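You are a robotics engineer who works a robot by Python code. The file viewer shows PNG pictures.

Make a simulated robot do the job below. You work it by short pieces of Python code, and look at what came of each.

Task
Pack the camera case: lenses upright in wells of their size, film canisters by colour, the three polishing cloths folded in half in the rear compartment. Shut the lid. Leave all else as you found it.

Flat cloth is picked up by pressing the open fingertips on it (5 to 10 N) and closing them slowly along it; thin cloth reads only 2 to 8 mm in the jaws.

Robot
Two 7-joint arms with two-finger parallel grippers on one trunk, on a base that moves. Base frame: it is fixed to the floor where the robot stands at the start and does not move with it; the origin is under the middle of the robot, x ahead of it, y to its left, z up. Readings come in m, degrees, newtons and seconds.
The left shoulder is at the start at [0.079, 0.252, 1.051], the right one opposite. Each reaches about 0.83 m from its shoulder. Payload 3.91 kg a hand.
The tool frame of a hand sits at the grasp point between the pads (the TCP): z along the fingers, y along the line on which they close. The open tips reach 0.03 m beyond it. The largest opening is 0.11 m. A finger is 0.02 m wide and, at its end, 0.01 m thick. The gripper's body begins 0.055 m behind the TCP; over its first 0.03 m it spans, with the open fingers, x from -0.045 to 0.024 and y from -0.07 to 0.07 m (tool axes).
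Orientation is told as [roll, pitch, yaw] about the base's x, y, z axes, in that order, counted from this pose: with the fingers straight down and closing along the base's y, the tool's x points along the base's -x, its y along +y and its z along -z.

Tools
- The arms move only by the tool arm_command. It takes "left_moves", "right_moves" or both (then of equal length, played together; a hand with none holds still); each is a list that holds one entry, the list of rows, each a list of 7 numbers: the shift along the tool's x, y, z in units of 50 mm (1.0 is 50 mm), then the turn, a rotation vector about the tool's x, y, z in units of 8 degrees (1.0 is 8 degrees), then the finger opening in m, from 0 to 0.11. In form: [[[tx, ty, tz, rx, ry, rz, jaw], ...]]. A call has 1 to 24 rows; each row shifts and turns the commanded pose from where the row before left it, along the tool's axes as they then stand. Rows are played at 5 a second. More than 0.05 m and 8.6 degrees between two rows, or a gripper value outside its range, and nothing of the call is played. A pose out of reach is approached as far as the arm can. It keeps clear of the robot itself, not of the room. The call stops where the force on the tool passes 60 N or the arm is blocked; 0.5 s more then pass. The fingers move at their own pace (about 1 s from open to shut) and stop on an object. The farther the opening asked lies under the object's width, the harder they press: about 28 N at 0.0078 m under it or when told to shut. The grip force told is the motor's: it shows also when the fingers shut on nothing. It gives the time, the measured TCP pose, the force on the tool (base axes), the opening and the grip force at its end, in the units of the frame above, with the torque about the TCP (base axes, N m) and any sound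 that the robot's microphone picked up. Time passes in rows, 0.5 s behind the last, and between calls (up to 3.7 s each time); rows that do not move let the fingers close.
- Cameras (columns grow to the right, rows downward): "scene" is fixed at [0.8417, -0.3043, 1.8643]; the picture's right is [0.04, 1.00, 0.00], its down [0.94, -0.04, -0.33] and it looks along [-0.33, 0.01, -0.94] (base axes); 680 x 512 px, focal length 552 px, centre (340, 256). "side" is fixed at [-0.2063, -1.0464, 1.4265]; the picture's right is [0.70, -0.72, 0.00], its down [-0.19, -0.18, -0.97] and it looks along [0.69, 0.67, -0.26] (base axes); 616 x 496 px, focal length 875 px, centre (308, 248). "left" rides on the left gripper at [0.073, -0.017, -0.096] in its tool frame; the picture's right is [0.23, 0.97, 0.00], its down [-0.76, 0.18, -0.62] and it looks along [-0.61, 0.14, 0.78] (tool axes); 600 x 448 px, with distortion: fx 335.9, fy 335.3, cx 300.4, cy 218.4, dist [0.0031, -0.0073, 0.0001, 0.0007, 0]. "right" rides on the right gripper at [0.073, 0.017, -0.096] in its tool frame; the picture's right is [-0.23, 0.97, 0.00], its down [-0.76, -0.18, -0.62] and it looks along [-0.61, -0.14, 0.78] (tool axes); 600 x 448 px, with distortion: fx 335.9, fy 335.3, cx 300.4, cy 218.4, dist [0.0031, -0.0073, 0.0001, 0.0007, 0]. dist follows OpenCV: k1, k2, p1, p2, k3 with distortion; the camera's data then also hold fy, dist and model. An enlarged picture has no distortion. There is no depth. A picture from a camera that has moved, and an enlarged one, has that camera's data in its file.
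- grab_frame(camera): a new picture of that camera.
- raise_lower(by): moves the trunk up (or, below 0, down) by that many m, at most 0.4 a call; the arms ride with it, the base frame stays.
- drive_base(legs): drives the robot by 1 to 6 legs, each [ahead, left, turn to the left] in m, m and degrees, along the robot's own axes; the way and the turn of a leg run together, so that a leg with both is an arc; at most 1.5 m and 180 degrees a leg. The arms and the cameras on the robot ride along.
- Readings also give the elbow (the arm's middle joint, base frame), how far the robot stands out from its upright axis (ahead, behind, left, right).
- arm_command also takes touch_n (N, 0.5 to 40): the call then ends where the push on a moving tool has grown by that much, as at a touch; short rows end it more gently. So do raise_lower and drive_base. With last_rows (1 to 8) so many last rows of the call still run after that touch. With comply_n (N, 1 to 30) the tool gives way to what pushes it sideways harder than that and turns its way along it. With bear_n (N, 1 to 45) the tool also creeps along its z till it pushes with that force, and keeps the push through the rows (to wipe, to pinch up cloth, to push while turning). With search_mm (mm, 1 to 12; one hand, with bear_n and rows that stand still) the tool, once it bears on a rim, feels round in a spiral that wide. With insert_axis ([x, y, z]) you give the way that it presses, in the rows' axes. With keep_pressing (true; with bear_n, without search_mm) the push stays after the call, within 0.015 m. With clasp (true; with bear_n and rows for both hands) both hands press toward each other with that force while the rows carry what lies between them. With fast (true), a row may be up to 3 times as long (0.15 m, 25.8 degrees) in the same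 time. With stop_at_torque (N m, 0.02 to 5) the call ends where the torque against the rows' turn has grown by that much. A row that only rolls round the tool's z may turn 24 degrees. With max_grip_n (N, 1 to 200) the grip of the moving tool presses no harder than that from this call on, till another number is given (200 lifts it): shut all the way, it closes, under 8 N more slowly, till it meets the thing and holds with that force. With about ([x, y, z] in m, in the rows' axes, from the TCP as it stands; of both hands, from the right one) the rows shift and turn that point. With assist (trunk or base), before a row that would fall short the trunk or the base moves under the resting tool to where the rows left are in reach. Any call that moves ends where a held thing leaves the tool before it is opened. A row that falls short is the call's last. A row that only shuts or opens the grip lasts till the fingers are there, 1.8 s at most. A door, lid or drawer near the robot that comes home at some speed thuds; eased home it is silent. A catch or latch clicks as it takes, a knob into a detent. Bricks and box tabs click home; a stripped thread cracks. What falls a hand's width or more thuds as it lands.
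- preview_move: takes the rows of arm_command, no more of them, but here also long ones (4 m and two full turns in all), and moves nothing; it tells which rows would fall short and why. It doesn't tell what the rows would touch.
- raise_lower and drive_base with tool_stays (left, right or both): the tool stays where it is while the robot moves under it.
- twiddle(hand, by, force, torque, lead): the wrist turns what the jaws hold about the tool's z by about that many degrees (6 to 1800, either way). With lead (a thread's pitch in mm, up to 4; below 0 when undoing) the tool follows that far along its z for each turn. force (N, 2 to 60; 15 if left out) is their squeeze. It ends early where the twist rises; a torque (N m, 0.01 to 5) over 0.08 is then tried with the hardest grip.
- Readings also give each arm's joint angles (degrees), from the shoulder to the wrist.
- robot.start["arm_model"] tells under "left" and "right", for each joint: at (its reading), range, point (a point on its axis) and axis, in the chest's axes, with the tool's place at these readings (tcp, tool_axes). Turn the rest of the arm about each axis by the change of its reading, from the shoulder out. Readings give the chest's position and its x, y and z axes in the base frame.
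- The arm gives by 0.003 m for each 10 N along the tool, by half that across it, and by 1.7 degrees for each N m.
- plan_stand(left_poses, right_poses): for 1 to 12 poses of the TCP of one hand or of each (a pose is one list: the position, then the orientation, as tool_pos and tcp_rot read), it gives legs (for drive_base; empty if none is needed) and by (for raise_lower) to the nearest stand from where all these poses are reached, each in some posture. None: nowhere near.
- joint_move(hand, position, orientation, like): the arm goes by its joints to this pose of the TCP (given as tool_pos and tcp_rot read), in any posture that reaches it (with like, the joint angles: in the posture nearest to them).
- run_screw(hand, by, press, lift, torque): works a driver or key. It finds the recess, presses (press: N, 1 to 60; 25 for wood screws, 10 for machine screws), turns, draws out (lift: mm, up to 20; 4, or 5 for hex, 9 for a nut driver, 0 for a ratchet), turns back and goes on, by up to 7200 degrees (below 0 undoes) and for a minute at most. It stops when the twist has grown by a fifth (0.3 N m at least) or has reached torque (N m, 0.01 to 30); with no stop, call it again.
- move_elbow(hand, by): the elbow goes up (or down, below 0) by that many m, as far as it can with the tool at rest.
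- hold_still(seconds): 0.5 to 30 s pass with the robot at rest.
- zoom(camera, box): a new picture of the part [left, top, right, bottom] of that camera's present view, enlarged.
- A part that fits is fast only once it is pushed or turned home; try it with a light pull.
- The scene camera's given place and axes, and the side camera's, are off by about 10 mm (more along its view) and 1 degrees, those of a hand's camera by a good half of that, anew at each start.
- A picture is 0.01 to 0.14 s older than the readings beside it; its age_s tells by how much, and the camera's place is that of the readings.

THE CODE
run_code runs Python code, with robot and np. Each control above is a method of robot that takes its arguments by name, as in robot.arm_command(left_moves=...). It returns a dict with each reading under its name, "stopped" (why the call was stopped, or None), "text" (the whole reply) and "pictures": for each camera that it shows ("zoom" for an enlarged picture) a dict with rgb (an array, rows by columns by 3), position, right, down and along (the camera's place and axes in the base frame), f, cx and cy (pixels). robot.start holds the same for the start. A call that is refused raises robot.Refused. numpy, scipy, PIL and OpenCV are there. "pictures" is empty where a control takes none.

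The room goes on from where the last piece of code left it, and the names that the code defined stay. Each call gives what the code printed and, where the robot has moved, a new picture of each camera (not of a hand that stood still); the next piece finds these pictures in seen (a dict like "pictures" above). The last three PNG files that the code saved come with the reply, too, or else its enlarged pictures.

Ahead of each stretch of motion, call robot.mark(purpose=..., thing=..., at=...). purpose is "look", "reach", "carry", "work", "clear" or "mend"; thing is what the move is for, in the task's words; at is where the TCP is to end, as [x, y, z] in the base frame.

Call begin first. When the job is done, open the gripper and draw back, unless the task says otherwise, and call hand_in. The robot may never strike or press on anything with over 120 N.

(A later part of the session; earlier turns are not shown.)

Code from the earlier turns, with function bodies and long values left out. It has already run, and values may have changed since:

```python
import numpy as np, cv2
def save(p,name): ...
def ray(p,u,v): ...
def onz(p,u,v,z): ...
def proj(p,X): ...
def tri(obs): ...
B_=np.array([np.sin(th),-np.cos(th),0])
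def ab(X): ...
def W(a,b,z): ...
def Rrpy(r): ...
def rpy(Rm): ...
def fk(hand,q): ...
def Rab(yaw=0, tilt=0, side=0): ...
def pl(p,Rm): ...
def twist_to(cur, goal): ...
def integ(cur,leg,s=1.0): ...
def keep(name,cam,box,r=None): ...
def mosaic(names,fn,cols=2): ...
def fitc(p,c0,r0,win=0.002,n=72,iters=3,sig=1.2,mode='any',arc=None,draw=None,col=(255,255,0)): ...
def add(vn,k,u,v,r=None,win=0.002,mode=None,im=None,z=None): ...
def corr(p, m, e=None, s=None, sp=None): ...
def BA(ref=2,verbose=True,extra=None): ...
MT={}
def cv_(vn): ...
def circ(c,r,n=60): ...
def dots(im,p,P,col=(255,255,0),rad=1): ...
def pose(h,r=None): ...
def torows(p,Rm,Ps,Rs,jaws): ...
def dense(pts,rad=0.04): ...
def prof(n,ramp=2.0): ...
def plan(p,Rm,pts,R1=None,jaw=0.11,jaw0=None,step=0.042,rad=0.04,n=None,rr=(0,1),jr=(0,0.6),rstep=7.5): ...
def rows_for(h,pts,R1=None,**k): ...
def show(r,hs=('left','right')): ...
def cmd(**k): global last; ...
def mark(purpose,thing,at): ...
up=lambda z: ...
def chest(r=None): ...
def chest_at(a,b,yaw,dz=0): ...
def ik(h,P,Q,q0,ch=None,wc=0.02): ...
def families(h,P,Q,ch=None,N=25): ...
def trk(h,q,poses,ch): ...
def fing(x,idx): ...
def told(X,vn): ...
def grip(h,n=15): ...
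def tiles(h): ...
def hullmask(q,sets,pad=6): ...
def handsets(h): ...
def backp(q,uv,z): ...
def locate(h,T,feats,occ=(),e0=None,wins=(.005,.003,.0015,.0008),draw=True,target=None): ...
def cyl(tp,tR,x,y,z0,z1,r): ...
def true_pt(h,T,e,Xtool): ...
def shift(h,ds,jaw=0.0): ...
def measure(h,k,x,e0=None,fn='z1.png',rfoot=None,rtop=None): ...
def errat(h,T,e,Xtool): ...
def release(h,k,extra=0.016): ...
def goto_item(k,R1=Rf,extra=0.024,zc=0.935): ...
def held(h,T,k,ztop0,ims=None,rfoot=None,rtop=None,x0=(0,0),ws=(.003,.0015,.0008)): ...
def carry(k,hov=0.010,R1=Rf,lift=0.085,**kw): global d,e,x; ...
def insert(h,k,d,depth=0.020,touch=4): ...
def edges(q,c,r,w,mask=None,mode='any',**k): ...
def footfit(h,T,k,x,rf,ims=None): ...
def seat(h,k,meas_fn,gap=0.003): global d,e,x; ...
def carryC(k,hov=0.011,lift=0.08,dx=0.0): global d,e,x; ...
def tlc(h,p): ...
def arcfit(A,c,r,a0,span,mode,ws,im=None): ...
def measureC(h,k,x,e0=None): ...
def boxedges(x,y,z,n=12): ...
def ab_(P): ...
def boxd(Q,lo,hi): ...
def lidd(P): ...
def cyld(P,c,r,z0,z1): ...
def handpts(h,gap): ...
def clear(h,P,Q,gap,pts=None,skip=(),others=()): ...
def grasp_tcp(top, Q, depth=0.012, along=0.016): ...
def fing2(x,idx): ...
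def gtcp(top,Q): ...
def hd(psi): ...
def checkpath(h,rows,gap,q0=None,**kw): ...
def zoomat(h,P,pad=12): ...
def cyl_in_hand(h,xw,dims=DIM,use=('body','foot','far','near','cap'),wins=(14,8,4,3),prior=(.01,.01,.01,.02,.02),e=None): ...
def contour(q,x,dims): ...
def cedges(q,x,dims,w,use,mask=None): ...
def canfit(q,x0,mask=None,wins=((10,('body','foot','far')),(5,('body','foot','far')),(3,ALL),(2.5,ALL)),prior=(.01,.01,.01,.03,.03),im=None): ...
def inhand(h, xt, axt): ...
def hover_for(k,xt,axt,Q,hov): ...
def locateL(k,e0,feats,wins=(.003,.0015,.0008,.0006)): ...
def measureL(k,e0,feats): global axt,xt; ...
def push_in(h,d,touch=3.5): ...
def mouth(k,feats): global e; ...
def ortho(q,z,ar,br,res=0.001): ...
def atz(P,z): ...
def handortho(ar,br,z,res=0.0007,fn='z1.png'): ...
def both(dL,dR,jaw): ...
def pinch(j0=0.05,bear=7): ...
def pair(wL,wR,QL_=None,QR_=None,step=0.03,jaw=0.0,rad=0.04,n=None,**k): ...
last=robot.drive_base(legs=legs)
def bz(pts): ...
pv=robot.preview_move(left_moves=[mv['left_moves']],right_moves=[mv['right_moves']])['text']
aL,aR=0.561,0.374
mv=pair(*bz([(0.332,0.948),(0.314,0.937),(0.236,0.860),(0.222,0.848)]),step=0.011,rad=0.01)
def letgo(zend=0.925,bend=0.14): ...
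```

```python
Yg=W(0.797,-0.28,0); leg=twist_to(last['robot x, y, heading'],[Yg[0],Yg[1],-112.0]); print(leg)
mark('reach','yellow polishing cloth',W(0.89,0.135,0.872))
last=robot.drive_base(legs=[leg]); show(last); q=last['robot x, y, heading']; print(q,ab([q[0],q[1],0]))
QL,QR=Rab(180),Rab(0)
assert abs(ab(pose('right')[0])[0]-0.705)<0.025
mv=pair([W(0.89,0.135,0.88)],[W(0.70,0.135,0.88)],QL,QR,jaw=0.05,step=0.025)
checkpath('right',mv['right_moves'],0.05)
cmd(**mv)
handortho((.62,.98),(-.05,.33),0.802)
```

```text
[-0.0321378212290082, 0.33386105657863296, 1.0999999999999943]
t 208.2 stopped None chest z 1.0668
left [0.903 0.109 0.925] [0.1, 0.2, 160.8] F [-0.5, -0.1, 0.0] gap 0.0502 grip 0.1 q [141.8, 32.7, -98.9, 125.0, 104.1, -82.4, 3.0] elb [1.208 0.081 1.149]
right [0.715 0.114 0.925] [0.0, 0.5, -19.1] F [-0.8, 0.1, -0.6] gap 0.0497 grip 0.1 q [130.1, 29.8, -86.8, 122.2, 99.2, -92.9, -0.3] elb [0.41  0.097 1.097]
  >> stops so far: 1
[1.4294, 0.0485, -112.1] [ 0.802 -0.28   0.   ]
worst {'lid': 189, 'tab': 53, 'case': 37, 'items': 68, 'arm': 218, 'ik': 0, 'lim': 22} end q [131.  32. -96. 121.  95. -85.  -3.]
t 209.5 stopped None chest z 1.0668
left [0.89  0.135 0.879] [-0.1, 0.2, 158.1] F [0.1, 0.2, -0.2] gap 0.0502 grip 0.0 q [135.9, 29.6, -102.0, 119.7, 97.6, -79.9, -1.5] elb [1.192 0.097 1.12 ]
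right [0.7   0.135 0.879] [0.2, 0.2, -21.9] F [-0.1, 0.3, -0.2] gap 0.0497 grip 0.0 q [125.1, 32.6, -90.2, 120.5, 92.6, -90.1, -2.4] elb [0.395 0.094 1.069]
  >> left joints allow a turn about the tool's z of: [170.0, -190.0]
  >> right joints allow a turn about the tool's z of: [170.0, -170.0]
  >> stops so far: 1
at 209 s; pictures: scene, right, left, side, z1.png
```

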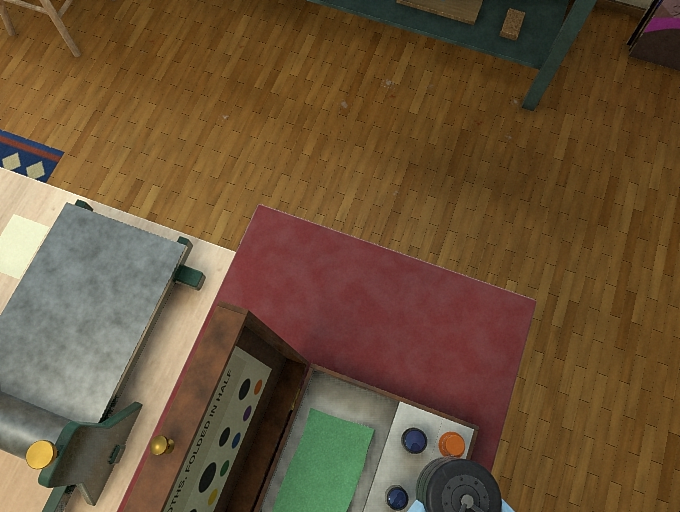

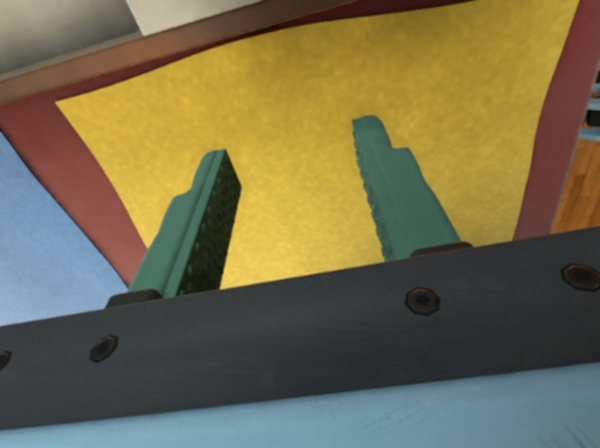

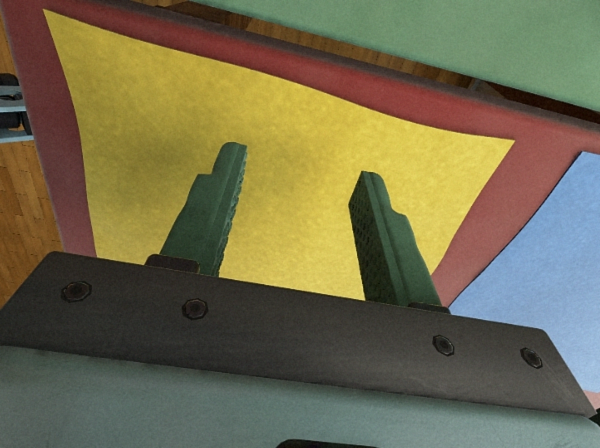

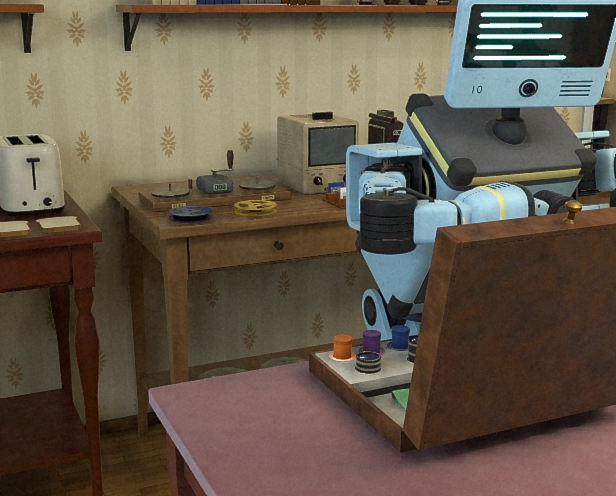

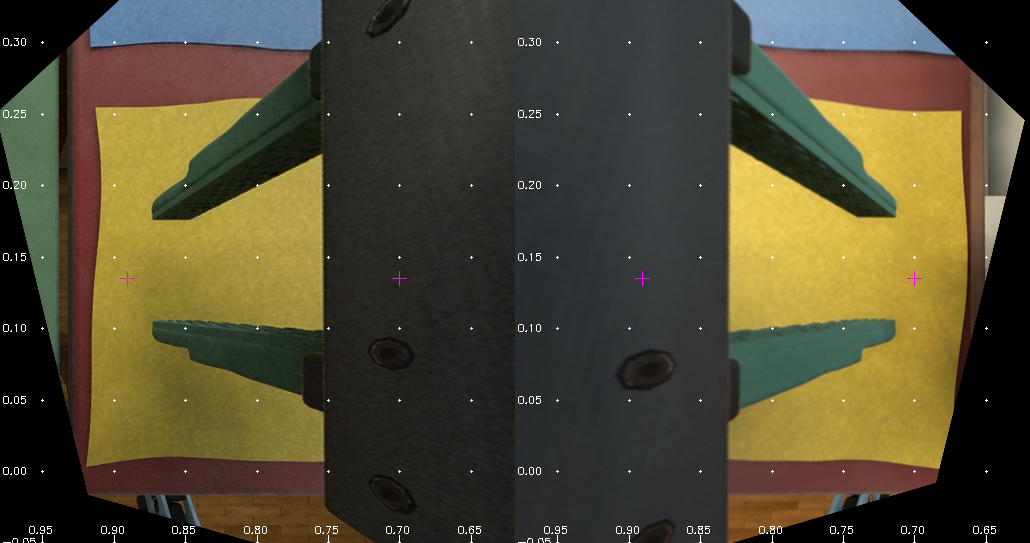

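```python
def pinch(j0=0.05,bear=7):
    js=[j0]*4+[0.043,0.036,0.029,0.022,0.015,0.0,0.0]
    rows=[[0,0,0,0,0,0,float(j)] for j in js]
    return cmd(left_moves=rows,right_moves=[list(r_) for r_ in rows],bear_n=bear,max_grip_n=200)
def down_pinch(TL,TR,name):
    pL=pose('left')[0]; pR=pose('right')[0]; dL=TL-pL; dR=TR-pR
    mark('reach',name,TL-up(.006))
    f=lambda d_:[np.r_[d_[:2]*.6,d_[2]*.3],np.r_[d_[:2]*.4,d_[2]*.45],np.r_[0,0,d_[2]*.25]]
    cmd(**both(f(dL),f(dR),0.05))
    mark('work','pinch up the '+name,TL-up(.006)); pinch()
down_pinch(W(0.883,0.1315,0.837),W(0.693,0.1285,0.837),'yellow polishing cloth')
```

```text
t 210.6 stopped None chest z 1.0663
left [0.883 0.132 0.838] [-0.1, 0.1, 158.2] F [-0.6, -0.2, 0.2] gap 0.0502 grip 0.2 q [132.6, 27.5, -105.8, 119.4, 92.4, -76.1, 0.7] elb [1.181 0.105 1.101]
right [0.694 0.128 0.838] [0.2, 0.2, -21.9] F [-0.4, 0.4, 0.0] gap 0.0497 grip 0.0 q [121.0, 33.8, -93.5, 122.2, 86.7, -87.2, -1.8] elb [0.388 0.09  1.046]
  >> left joints allow a turn about the tool's z of: [170.0, -170.0]
  >> right joints allow a turn about the tool's z of: [170.0, -170.0]
  >> stops so far: 1
t 217.9 stopped None chest z 1.0664
left [0.883 0.131 0.831] [0.4, -0.2, 158.1] F [-1.3, -0.3, 8.7] gap 0.0023 grip 27.9 q [131.6, 27.6, -106.0, 119.6, 90.8, -75.7, 1.2] elb [1.182 0.106 1.095]
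right [0.694 0.128 0.831] [0.3, 0.0, -22.0] F [1.3, 2.2, 6.7] gap 0.0065 grip 3.2 q [120.1, 33.9, -93.8, 122.1, 85.8, -86.7, -1.8] elb [0.388 0.09  1.041]
  >> left_mean force: [-1.06, -0.25, 6.34]
  >> right_mean force: [0.96, 1.75, 6.42]
  >> left joints allow a turn about the tool's z of: [170.0, -170.0]
  >> right joints allow a turn about the tool's z of: [170.0, -170.0]
  >> stops so far: 1
at 218 s; pictures: scene, right, left, side
```

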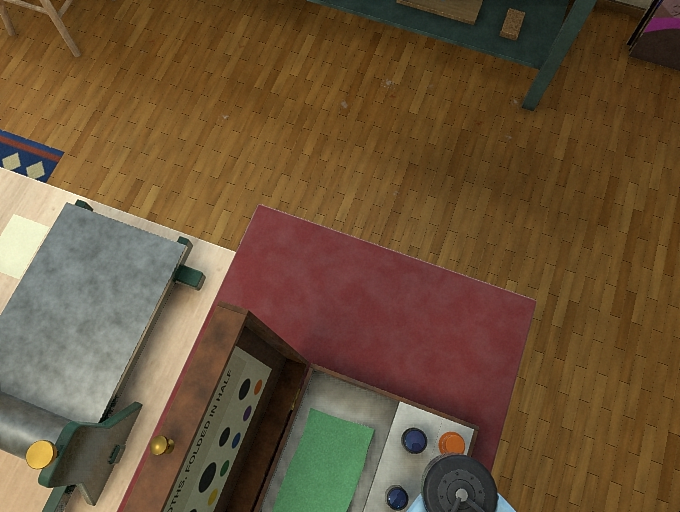

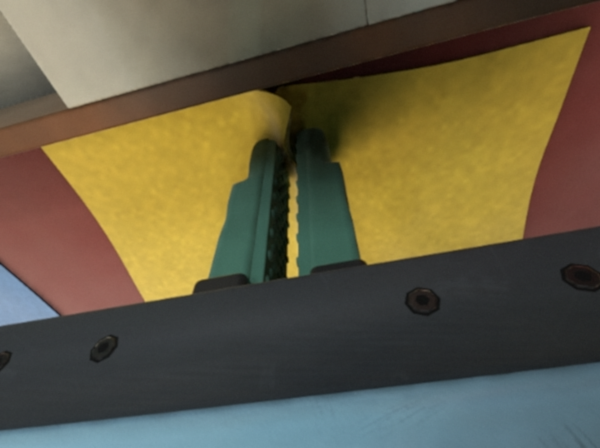

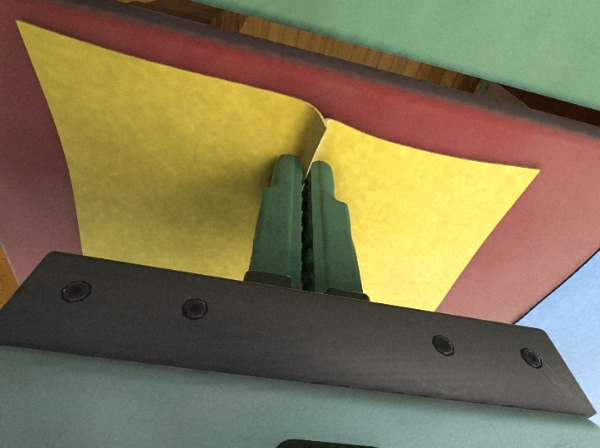

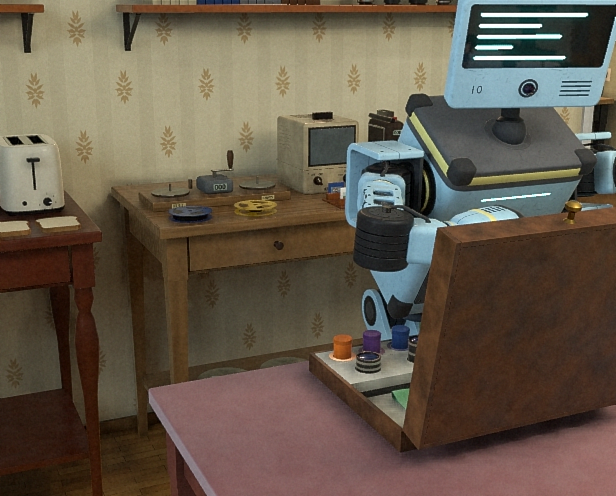

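```python
a_=keep('tmp','right',[200,60,400,260])['rgb']
mark('work','pinch up the yellow polishing cloth',pose('right')[0])
cmd(right_moves=[[0,0,0,0,0,0,0.0]]*3,max_grip_n=15)
mosaic([a_,keep('tmp','right',[200,60,400,260])['rgb']],'z1.png')
```

```text
t 218.6 stopped None chest z 1.0664
right [0.694 0.128 0.831] [0.3, -0.1, -21.9] F [1.1, 1.2, 7.0] gap 0.0026 grip 15.4 q [120.1, 33.9, -93.7, 122.0, 85.8, -86.6, -2.0] elb [0.388 0.09  1.041]
  >> left_mean force: [-1.66, -0.35, 7.95]
  >> right_mean force: [1.11, 1.38, 6.71]
  >> right joints allow a turn about the tool's z of: [170.0, -170.0]
  >> stops so far: 1
at 219 s; pictures: scene, right, side, z1.png
```

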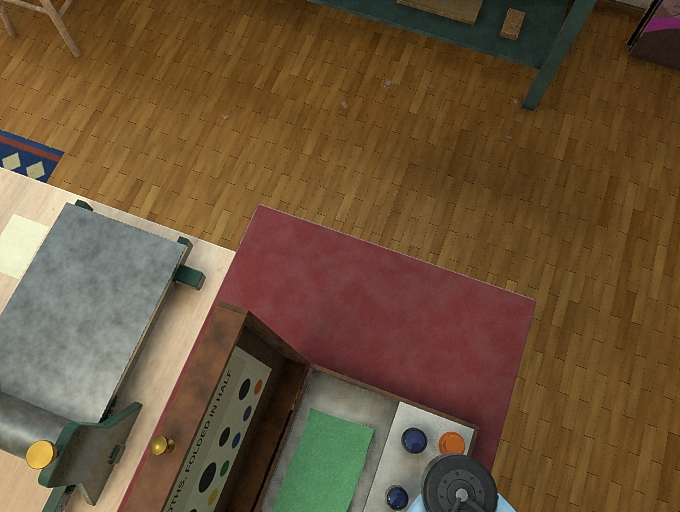

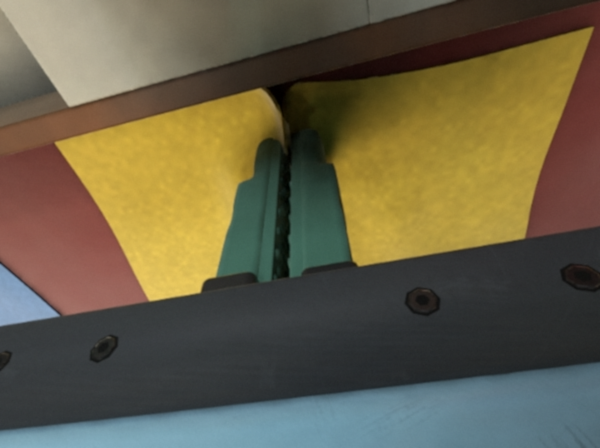

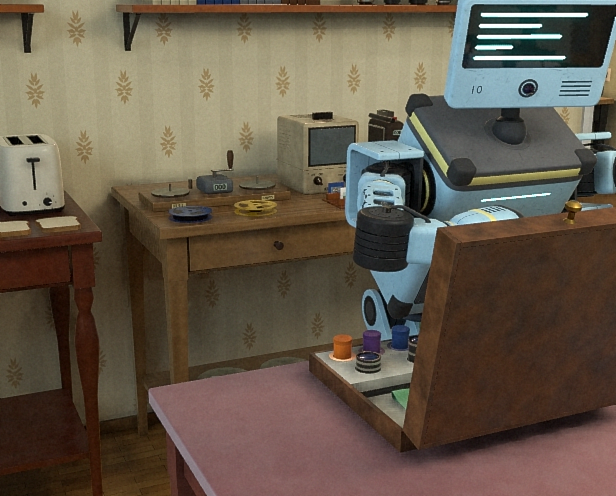

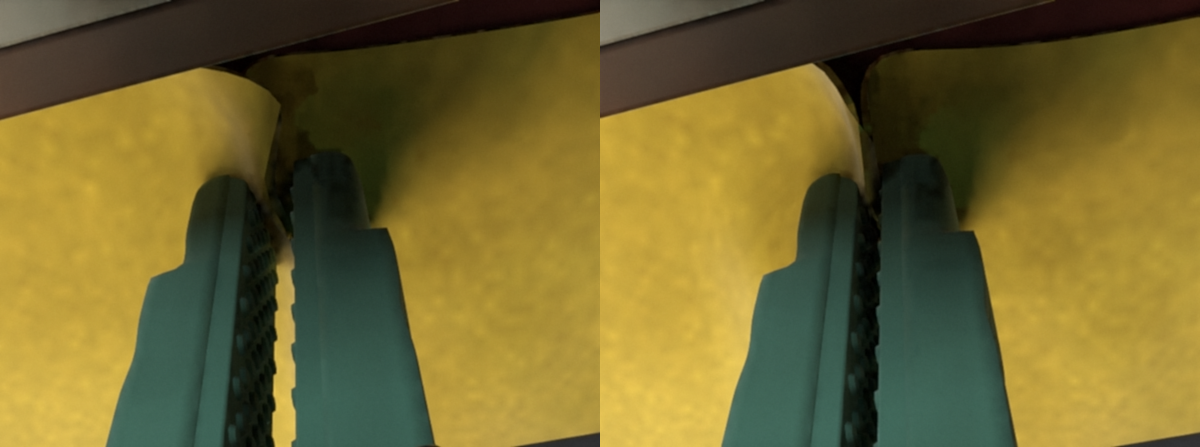

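```python
pL=pose('left')[0]; pR=pose('right')[0]
TL=W(0.8825,0.25,1.005); TR=W(0.6945,0.25,1.005)
mark('carry','yellow polishing cloth, folding over its middle line',TL)
cmd(**pair([atz(pL,0.985),TL],[atz(pR,0.985),TR],step=0.022,rad=0.035))
print(last['left_finger_gap'],last['right_finger_gap'])
```

```text
t 221.8 stopped None chest z 1.0661
left [0.882 0.251 1.001] [0.0, 0.0, 158.1] F [-1.4, 0.4, -0.5] gap 0.0022 grip 28.2 q [142.9, 22.0, -95.0, 88.1, 108.6, -93.4, -23.9] elb [1.15  0.101 1.163]
right [0.694 0.249 1.003] [0.3, -0.2, -21.8] F [1.0, -0.1, -0.4] gap 0.0025 grip 14.9 q [134.9, 25.7, -83.5, 90.2, 101.7, -101.6, -24.1] elb [0.431 0.102 1.125]
  >> left joints allow a turn about the tool's z of: [150.0, -210.0]
  >> right joints allow a turn about the tool's z of: [200.0, -150.0]
  >> stops so far: 1
0.0022 0.0025
at 222 s; pictures: scene, right, left, side
```

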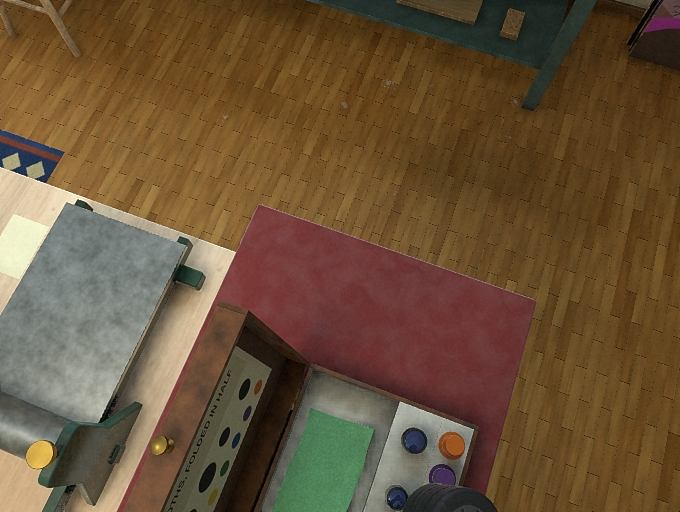

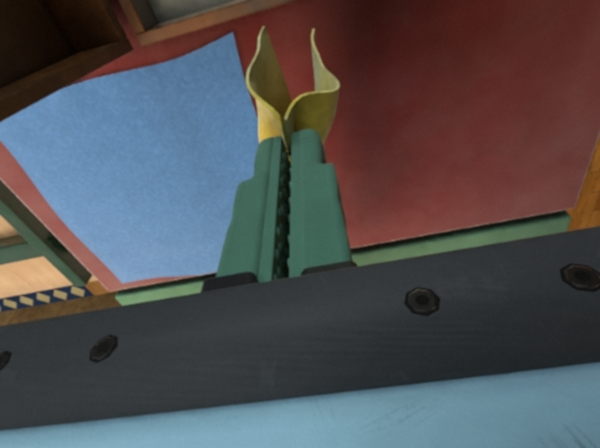

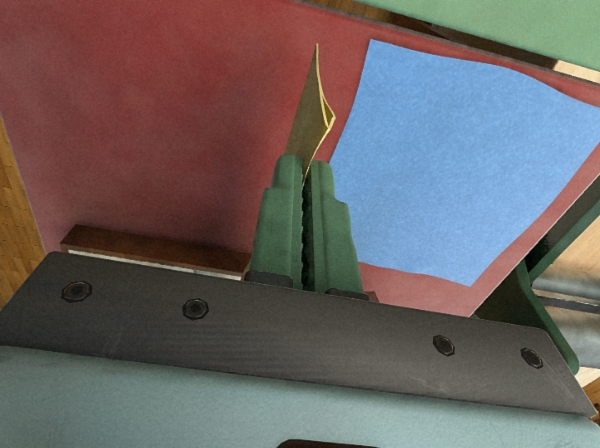

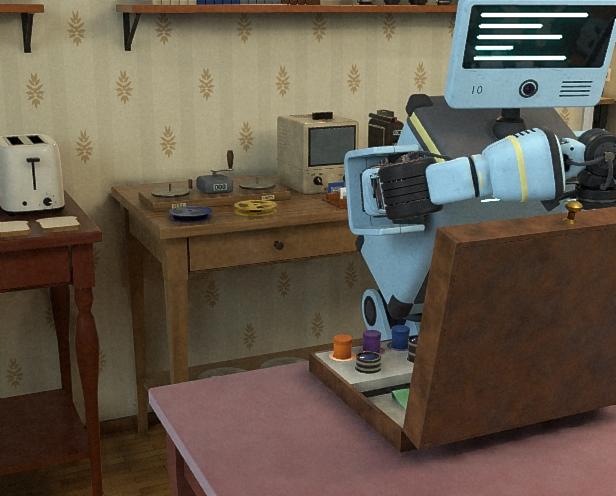

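```python
handortho((.62,.98),(.25,.62),0.802,fn='z2.png')
Fg=W(0.480,-0.262,0); leg=twist_to(last['robot x, y, heading'],[Fg[0],Fg[1],-112.2]); print(leg)
mark('carry','yellow polishing cloth to the rear compartment',W(0.561,0.268,1.0))
last=robot.drive_base(legs=[leg]); show(last); q=last['robot x, y, heading']; print(q,ab([q[0],q[1],0]))
mosaic([keep('tmp','side',[300,200,500,400])['rgb'],keep('tmp','right',[180,0,420,200])['rgb']],'z1.png')
```

```text
[0.018592941816545874, -0.32260281517687234, -0.10000000000002274]
t 226.2 stopped None chest z 1.0662
left [0.554 0.267 1.001] [0.0, 0.0, 157.7] F [-1.4, 0.6, -0.4] gap 0.0022 grip 28.0 q [142.9, 22.0, -95.0, 88.1, 108.6, -93.3, -23.9] elb [0.823 0.119 1.163]
right [0.365 0.264 1.003] [0.2, -0.2, -22.2] F [0.9, -0.3, -0.3] gap 0.0025 grip 15.2 q [134.9, 25.8, -83.4, 90.4, 101.6, -101.6, -24.0] elb [0.104 0.115 1.125]
  >> stops so far: 1
[1.1239, 0.157, -112.6] [ 0.478 -0.266  0.   ]
at 226 s; pictures: scene, right, left, side, z2.png, z1.png
```

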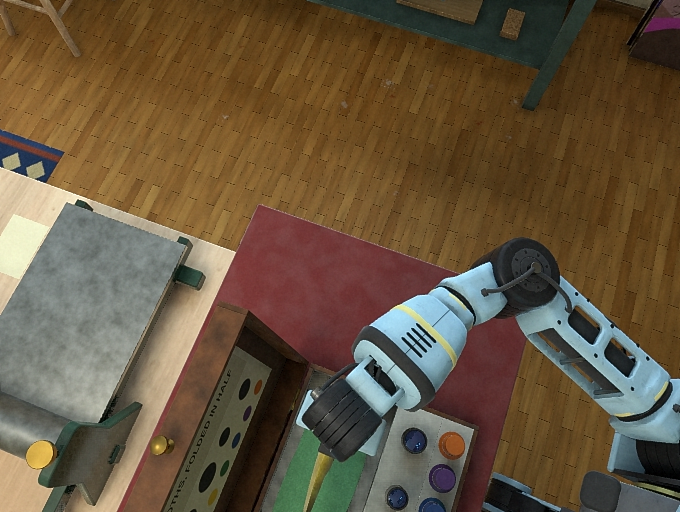

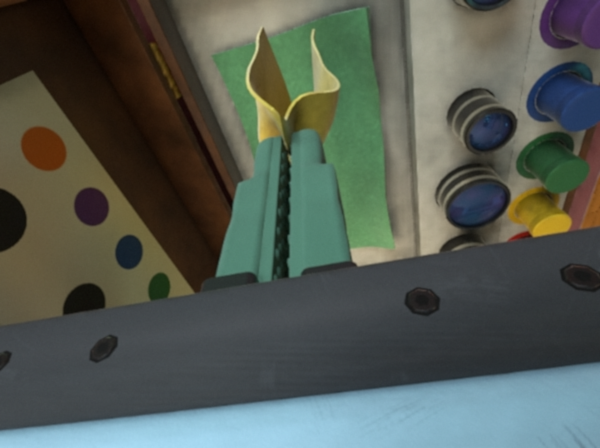

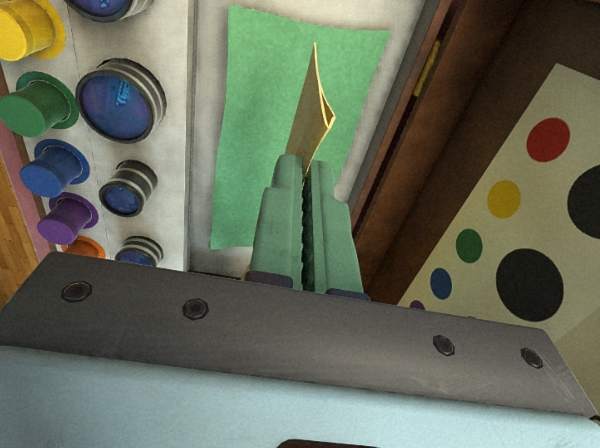

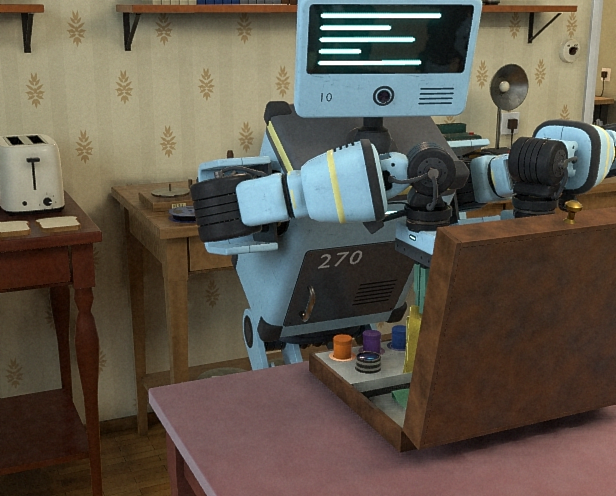

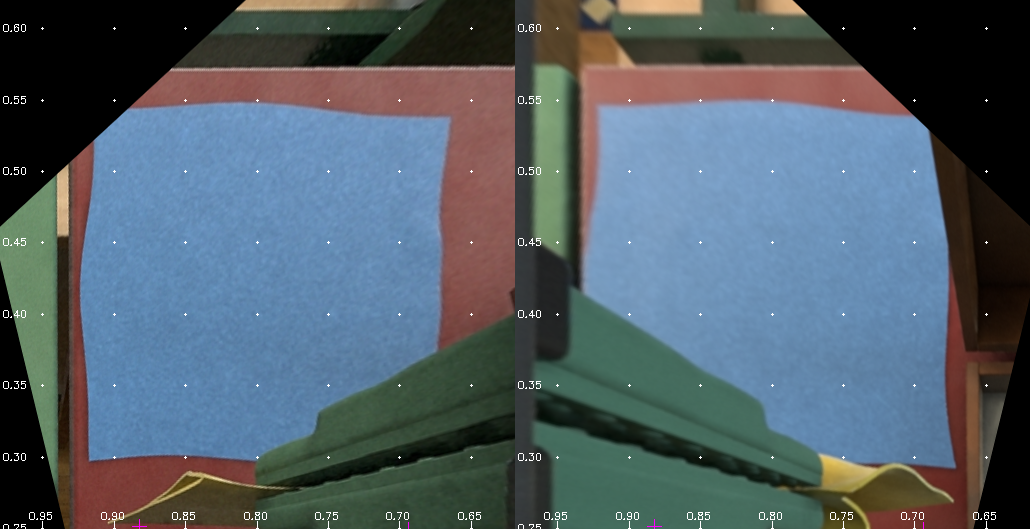

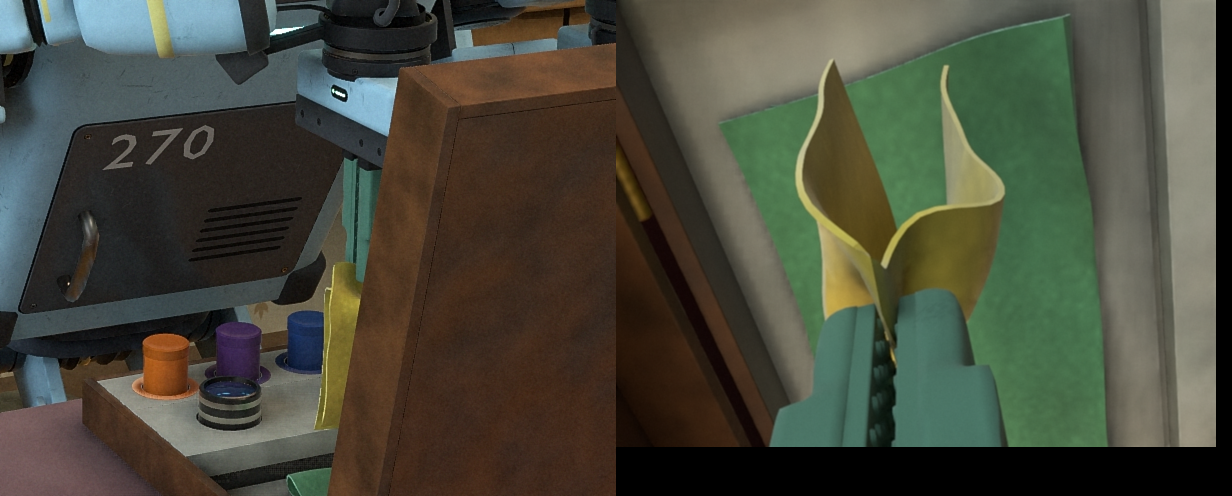

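```python
aL,aR=0.5605,0.3735
mv=pair(*bz([(0.334,0.99),(0.335,0.962)]),step=0.02,rad=0.02)
mark('carry','yellow polishing cloth to the rear compartment',W(aL,0.335,0.962))
cmd(**mv)
a_=keep('tmp','right',[180,0,420,200])['rgb']
mv=pair(*bz([(0.331,0.954),(0.305,0.941),(0.232,0.865),(0.219,0.853)]),step=0.011,rad=0.01)
mark('carry','yellow polishing cloth, laid folded in the rear compartment',W(aL,0.219,0.853))
cmd(**mv)
mosaic([a_,keep('tmp','right',[60,20,400,280])['rgb']],'z1.png')
```

```text
t 228.1 stopped None chest z 1.0659
left [0.56  0.334 0.962] [-0.2, 0.0, 157.7] F [-1.0, 0.4, -0.6] gap 0.0022 grip 27.7 q [137.6, 17.0, -97.3, 72.1, 104.5, -91.8, -35.3] elb [0.795 0.135 1.135]
right [0.374 0.336 0.962] [0.3, -0.3, -22.2] F [0.6, -0.2, -0.4] gap 0.0025 grip 14.8 q [130.5, 18.2, -85.4, 71.8, 95.3, -98.9, -36.0] elb [0.146 0.133 1.102]
  >> left joints allow a turn about the tool's z of: [130.0, -220.0]
  >> right joints allow a turn about the tool's z of: [210.0, -130.0]
  >> stops so far: 1
t 232.3 stopped None chest z 1.0675
left [0.561 0.219 0.852] [0.0, -0.3, 157.7] F [-2.3, 0.7, 0.3] gap 0.0022 grip 28.1 q [130.6, 27.2, -102.2, 105.5, 94.7, -79.7, -12.6] elb [0.852 0.126 1.094]
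right [0.373 0.22  0.853] [0.3, -0.2, -22.3] F [1.6, -0.9, -0.1] gap 0.0025 grip 15.4 q [121.5, 29.7, -90.9, 105.6, 89.0, -88.7, -14.4] elb [0.083 0.114 1.05 ]
  >> left joints allow a turn about the tool's z of: [160.0, -200.0]
  >> right joints allow a turn about the tool's z of: [180.0, -150.0]
  >> stops so far: 1
at 232 s; pictures: scene, right, left, side, z1.png
```

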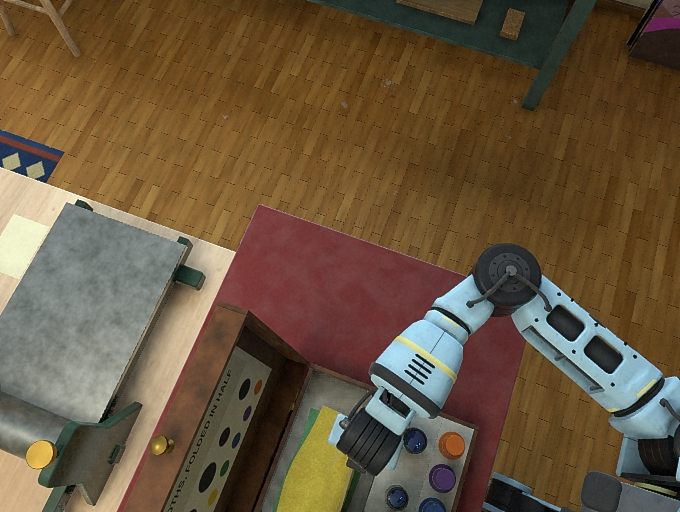

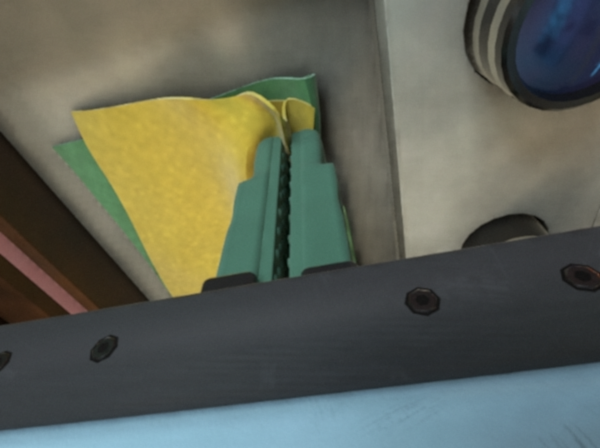

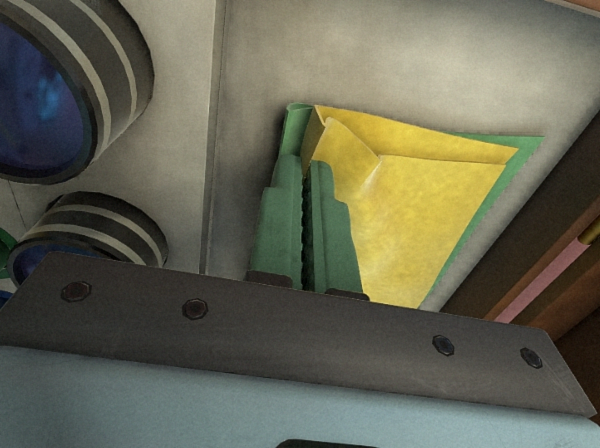

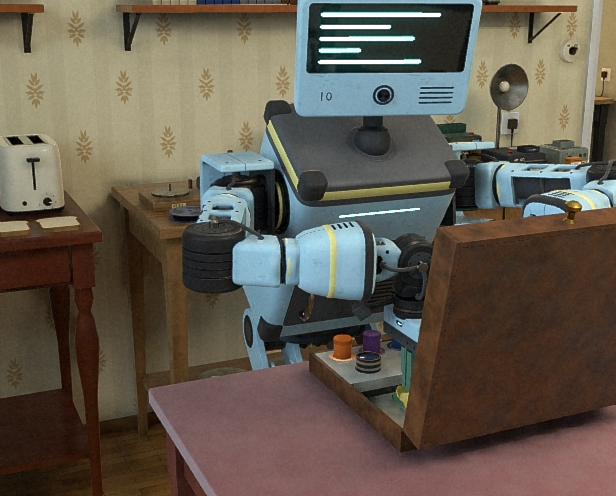

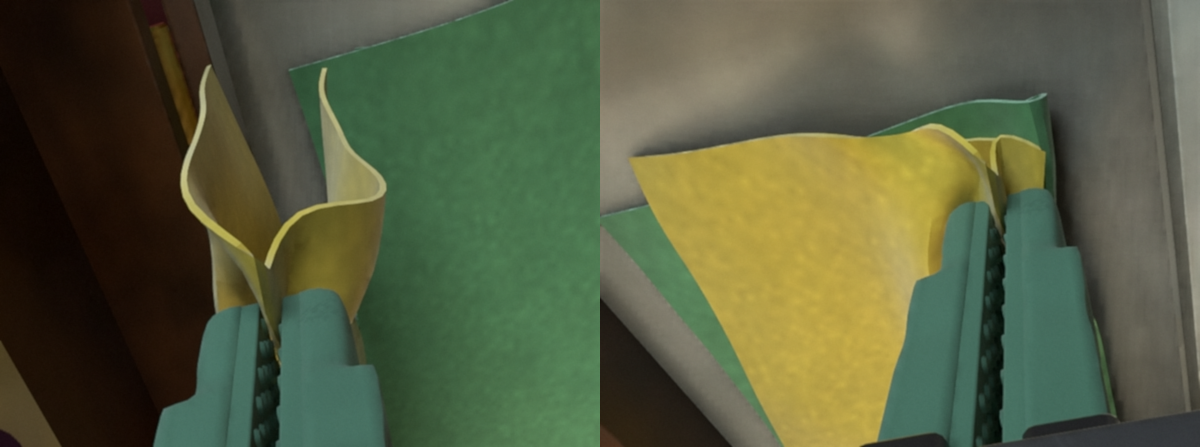

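```python
def letgo(zend=0.93,bend=0.25):
    mark('clear','polishing cloth',W(aL,bend,zend))
    d1=-0.007*B_+up(0.001)
    cmd(**both([d1*.5,d1*.5],[d1*.5,d1*.5],0.018))
    b0=ab(pose('left')[0])[1]
    mv=pair(*bz([(b0-0.004,0.885),(b0-0.004,zend-0.015),(bend,zend)]),step=0.02,rad=[0.01,0.02],jaw=0.05,jaw0=0.018,jr=(0.6,1))
    cmd(**mv)
letgo()
handortho((.25,.70),(.1,.40),0.814,res=0.0007)
save(ortho(corr(keep('tmp','scene',[240,340,480,512]),MT['scene']),0.812,(.25,.6),(.1,.4),.0006),'z2.png')
```

```text
t 233.2 stopped None chest z 1.0667
left [0.561 0.212 0.853] [-0.2, 0.2, 157.7] F [-0.5, -0.1, -0.6] gap 0.0182 grip 0.0 q [131.9, 27.1, -103.3, 106.8, 95.5, -79.3, -11.5] elb [0.851 0.125 1.099]
right [0.372 0.213 0.854] [0.3, -0.2, -22.3] F [-0.5, 0.0, -0.6] gap 0.0185 grip 0.0 q [122.1, 30.3, -91.3, 107.2, 89.4, -88.5, -13.3] elb [0.08  0.113 1.052]
  >> left joints allow a turn about the tool's z of: [160.0, -180.0]
  >> right joints allow a turn about the tool's z of: [180.0, -150.0]
  >> stops so far: 1
t 234.9 stopped None chest z 1.0662
left [0.561 0.248 0.93 ] [-0.2, 0.3, 157.6] F [-0.3, 0.1, -0.2] gap 0.0502 grip 0.1 q [137.7, 25.2, -98.5, 97.2, 103.3, -86.7, -19.2] elb [0.84  0.123 1.132]
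right [0.374 0.25  0.93 ] [0.3, -0.3, -22.3] F [-0.6, -0.1, -0.5] gap 0.0504 grip 0.0 q [127.9, 27.2, -85.9, 97.3, 95.9, -95.7, -19.7] elb [0.097 0.118 1.086]
  >> left joints allow a turn about the tool's z of: [150.0, -210.0]
  >> right joints allow a turn about the tool's z of: [190.0, -150.0]
  >> stops so far: 1
at 235 s; pictures: scene, right, left, side, z1.png, z2.png
```

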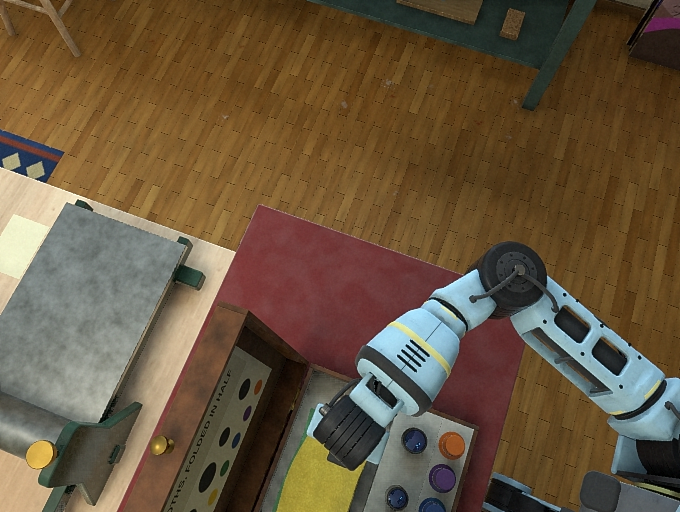

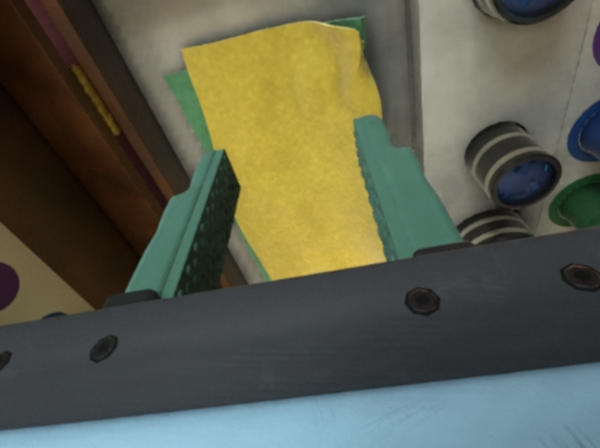

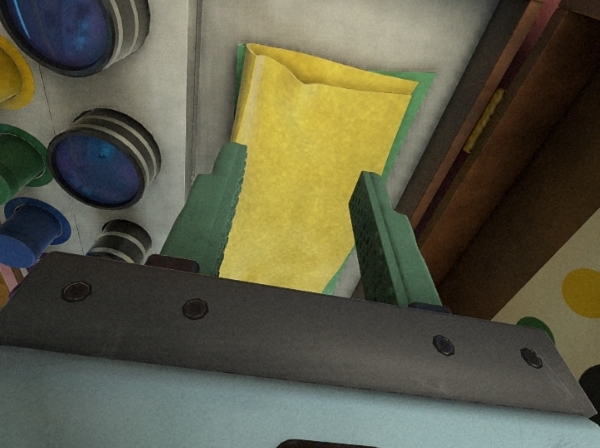

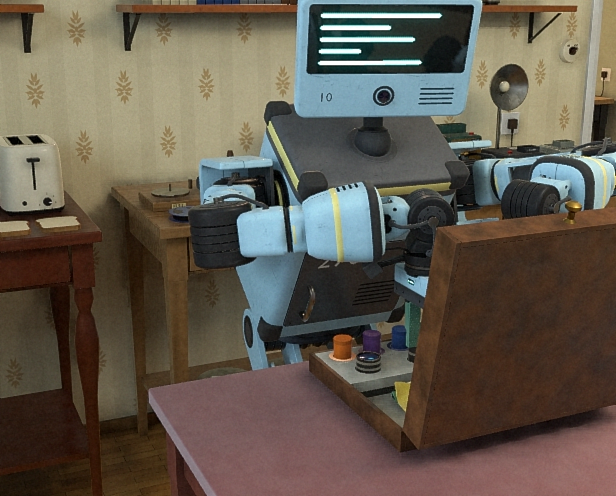

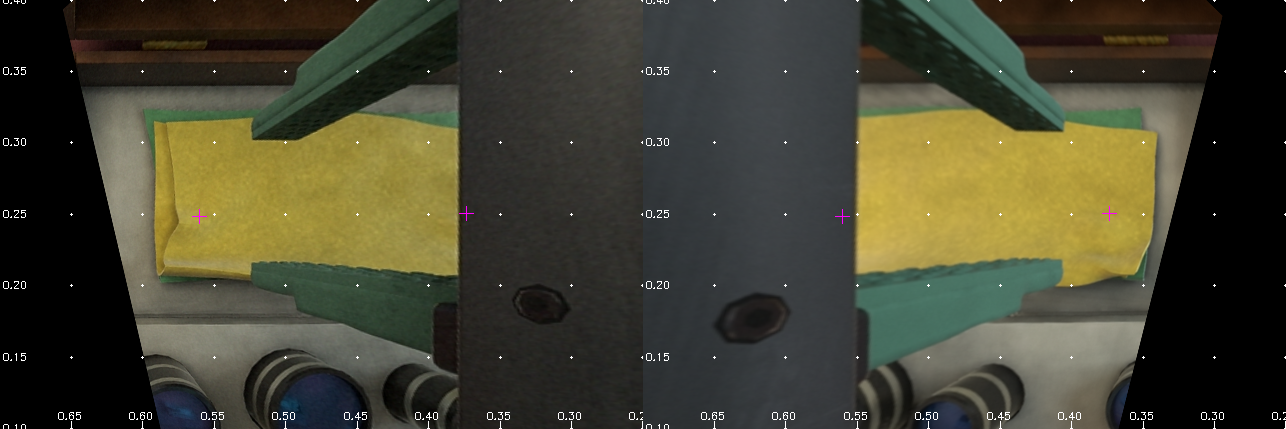

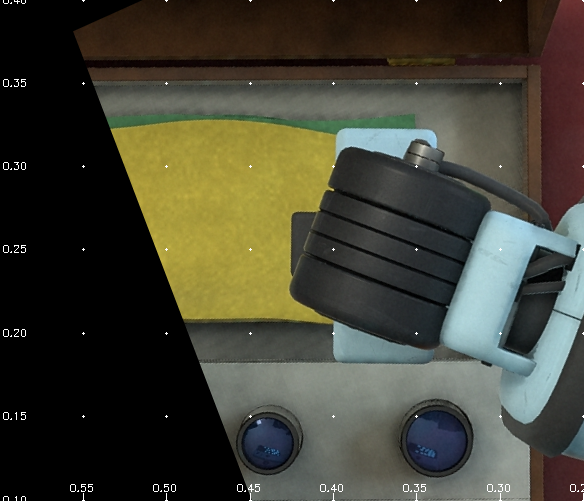

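```python
mosaic([keep('tmp','left',[200,20,460,220])['rgb'],keep('tmp','right',[160,0,420,200])['rgb']],'z2.png')
Yg=W(0.80,-0.28,0); leg=twist_to(last['robot x, y, heading'],[Yg[0],Yg[1],-112.0]); print(leg)
mark('reach','blue polishing cloth',W(0.885,0.32,0.838))
last=robot.drive_base(legs=[leg]); show(last); q=last['robot x, y, heading']; print(q,ab([q[0],q[1],0]))
assert abs(ab(pose('right')[0])[0]-0.70)<0.02
mv=pair([W(0.885,0.32,0.90),W(0.885,0.322,0.86)],[W(0.708,0.315,0.90),W(0.708,0.317,0.86)],QL,QR,jaw=0.012,step=0.025,rad=0.03)
checkpath('right',mv['right_moves'],0.03)
pv=robot.preview_move(left_moves=[mv['left_moves']],right_moves=[mv['right_moves']])['text']; assert pv.startswith('every'),pv
cmd(**mv)
handortho((.62,.98),(.2,.6),0.802)
```

```text
[-0.015743229569842067, 0.3216183805784849, 0.5999999999999943]
t 238.4 stopped None chest z 1.0662
left [0.877 0.235 0.93 ] [0.0, 0.3, 157.9] F [-0.4, 0.1, -0.5] gap 0.0502 grip 0.1 q [137.7, 25.3, -98.5, 97.4, 103.2, -86.7, -19.1] elb [1.157 0.108 1.132]
right [0.691 0.238 0.93 ] [0.2, -0.3, -22.0] F [-0.3, 0.1, -0.2] gap 0.0504 grip 0.0 q [127.9, 27.2, -85.9, 97.3, 95.8, -95.6, -19.7] elb [0.413 0.108 1.086]
  >> stops so far: 1
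[1.4182, 0.0504, -112.2] [ 0.791 -0.277  0.   ]
worst {'lid': 29, 'tab': 33, 'case': 43, 'items': 96, 'arm': 52, 'ik': 0, 'lim': 26} end q [126.  17. -97.  75.  95. -85. -33.]
t 240.2 stopped None chest z 1.0674
left [0.885 0.322 0.86 ] [0.1, -0.1, 157.9] F [-0.2, -0.2, -0.4] gap 0.0122 grip 0.1 q [129.0, 18.9, -101.6, 75.7, 98.2, -82.2, -34.0] elb [1.122 0.127 1.087]
right [0.709 0.317 0.859] [-0.1, -0.1, -22.0] F [-0.7, 0.2, -0.6] gap 0.0123 grip 0.0 q [121.6, 17.7, -89.7, 75.4, 89.0, -89.6, -32.6] elb [0.466 0.125 1.051]
  >> left joints allow a turn about the tool's z of: [130.0, -210.0]
  >> right joints allow a turn about the tool's z of: [200.0, -140.0]
  >> stops so far: 1
at 240 s; pictures: scene, right, left, side, z2.png, z1.png
```

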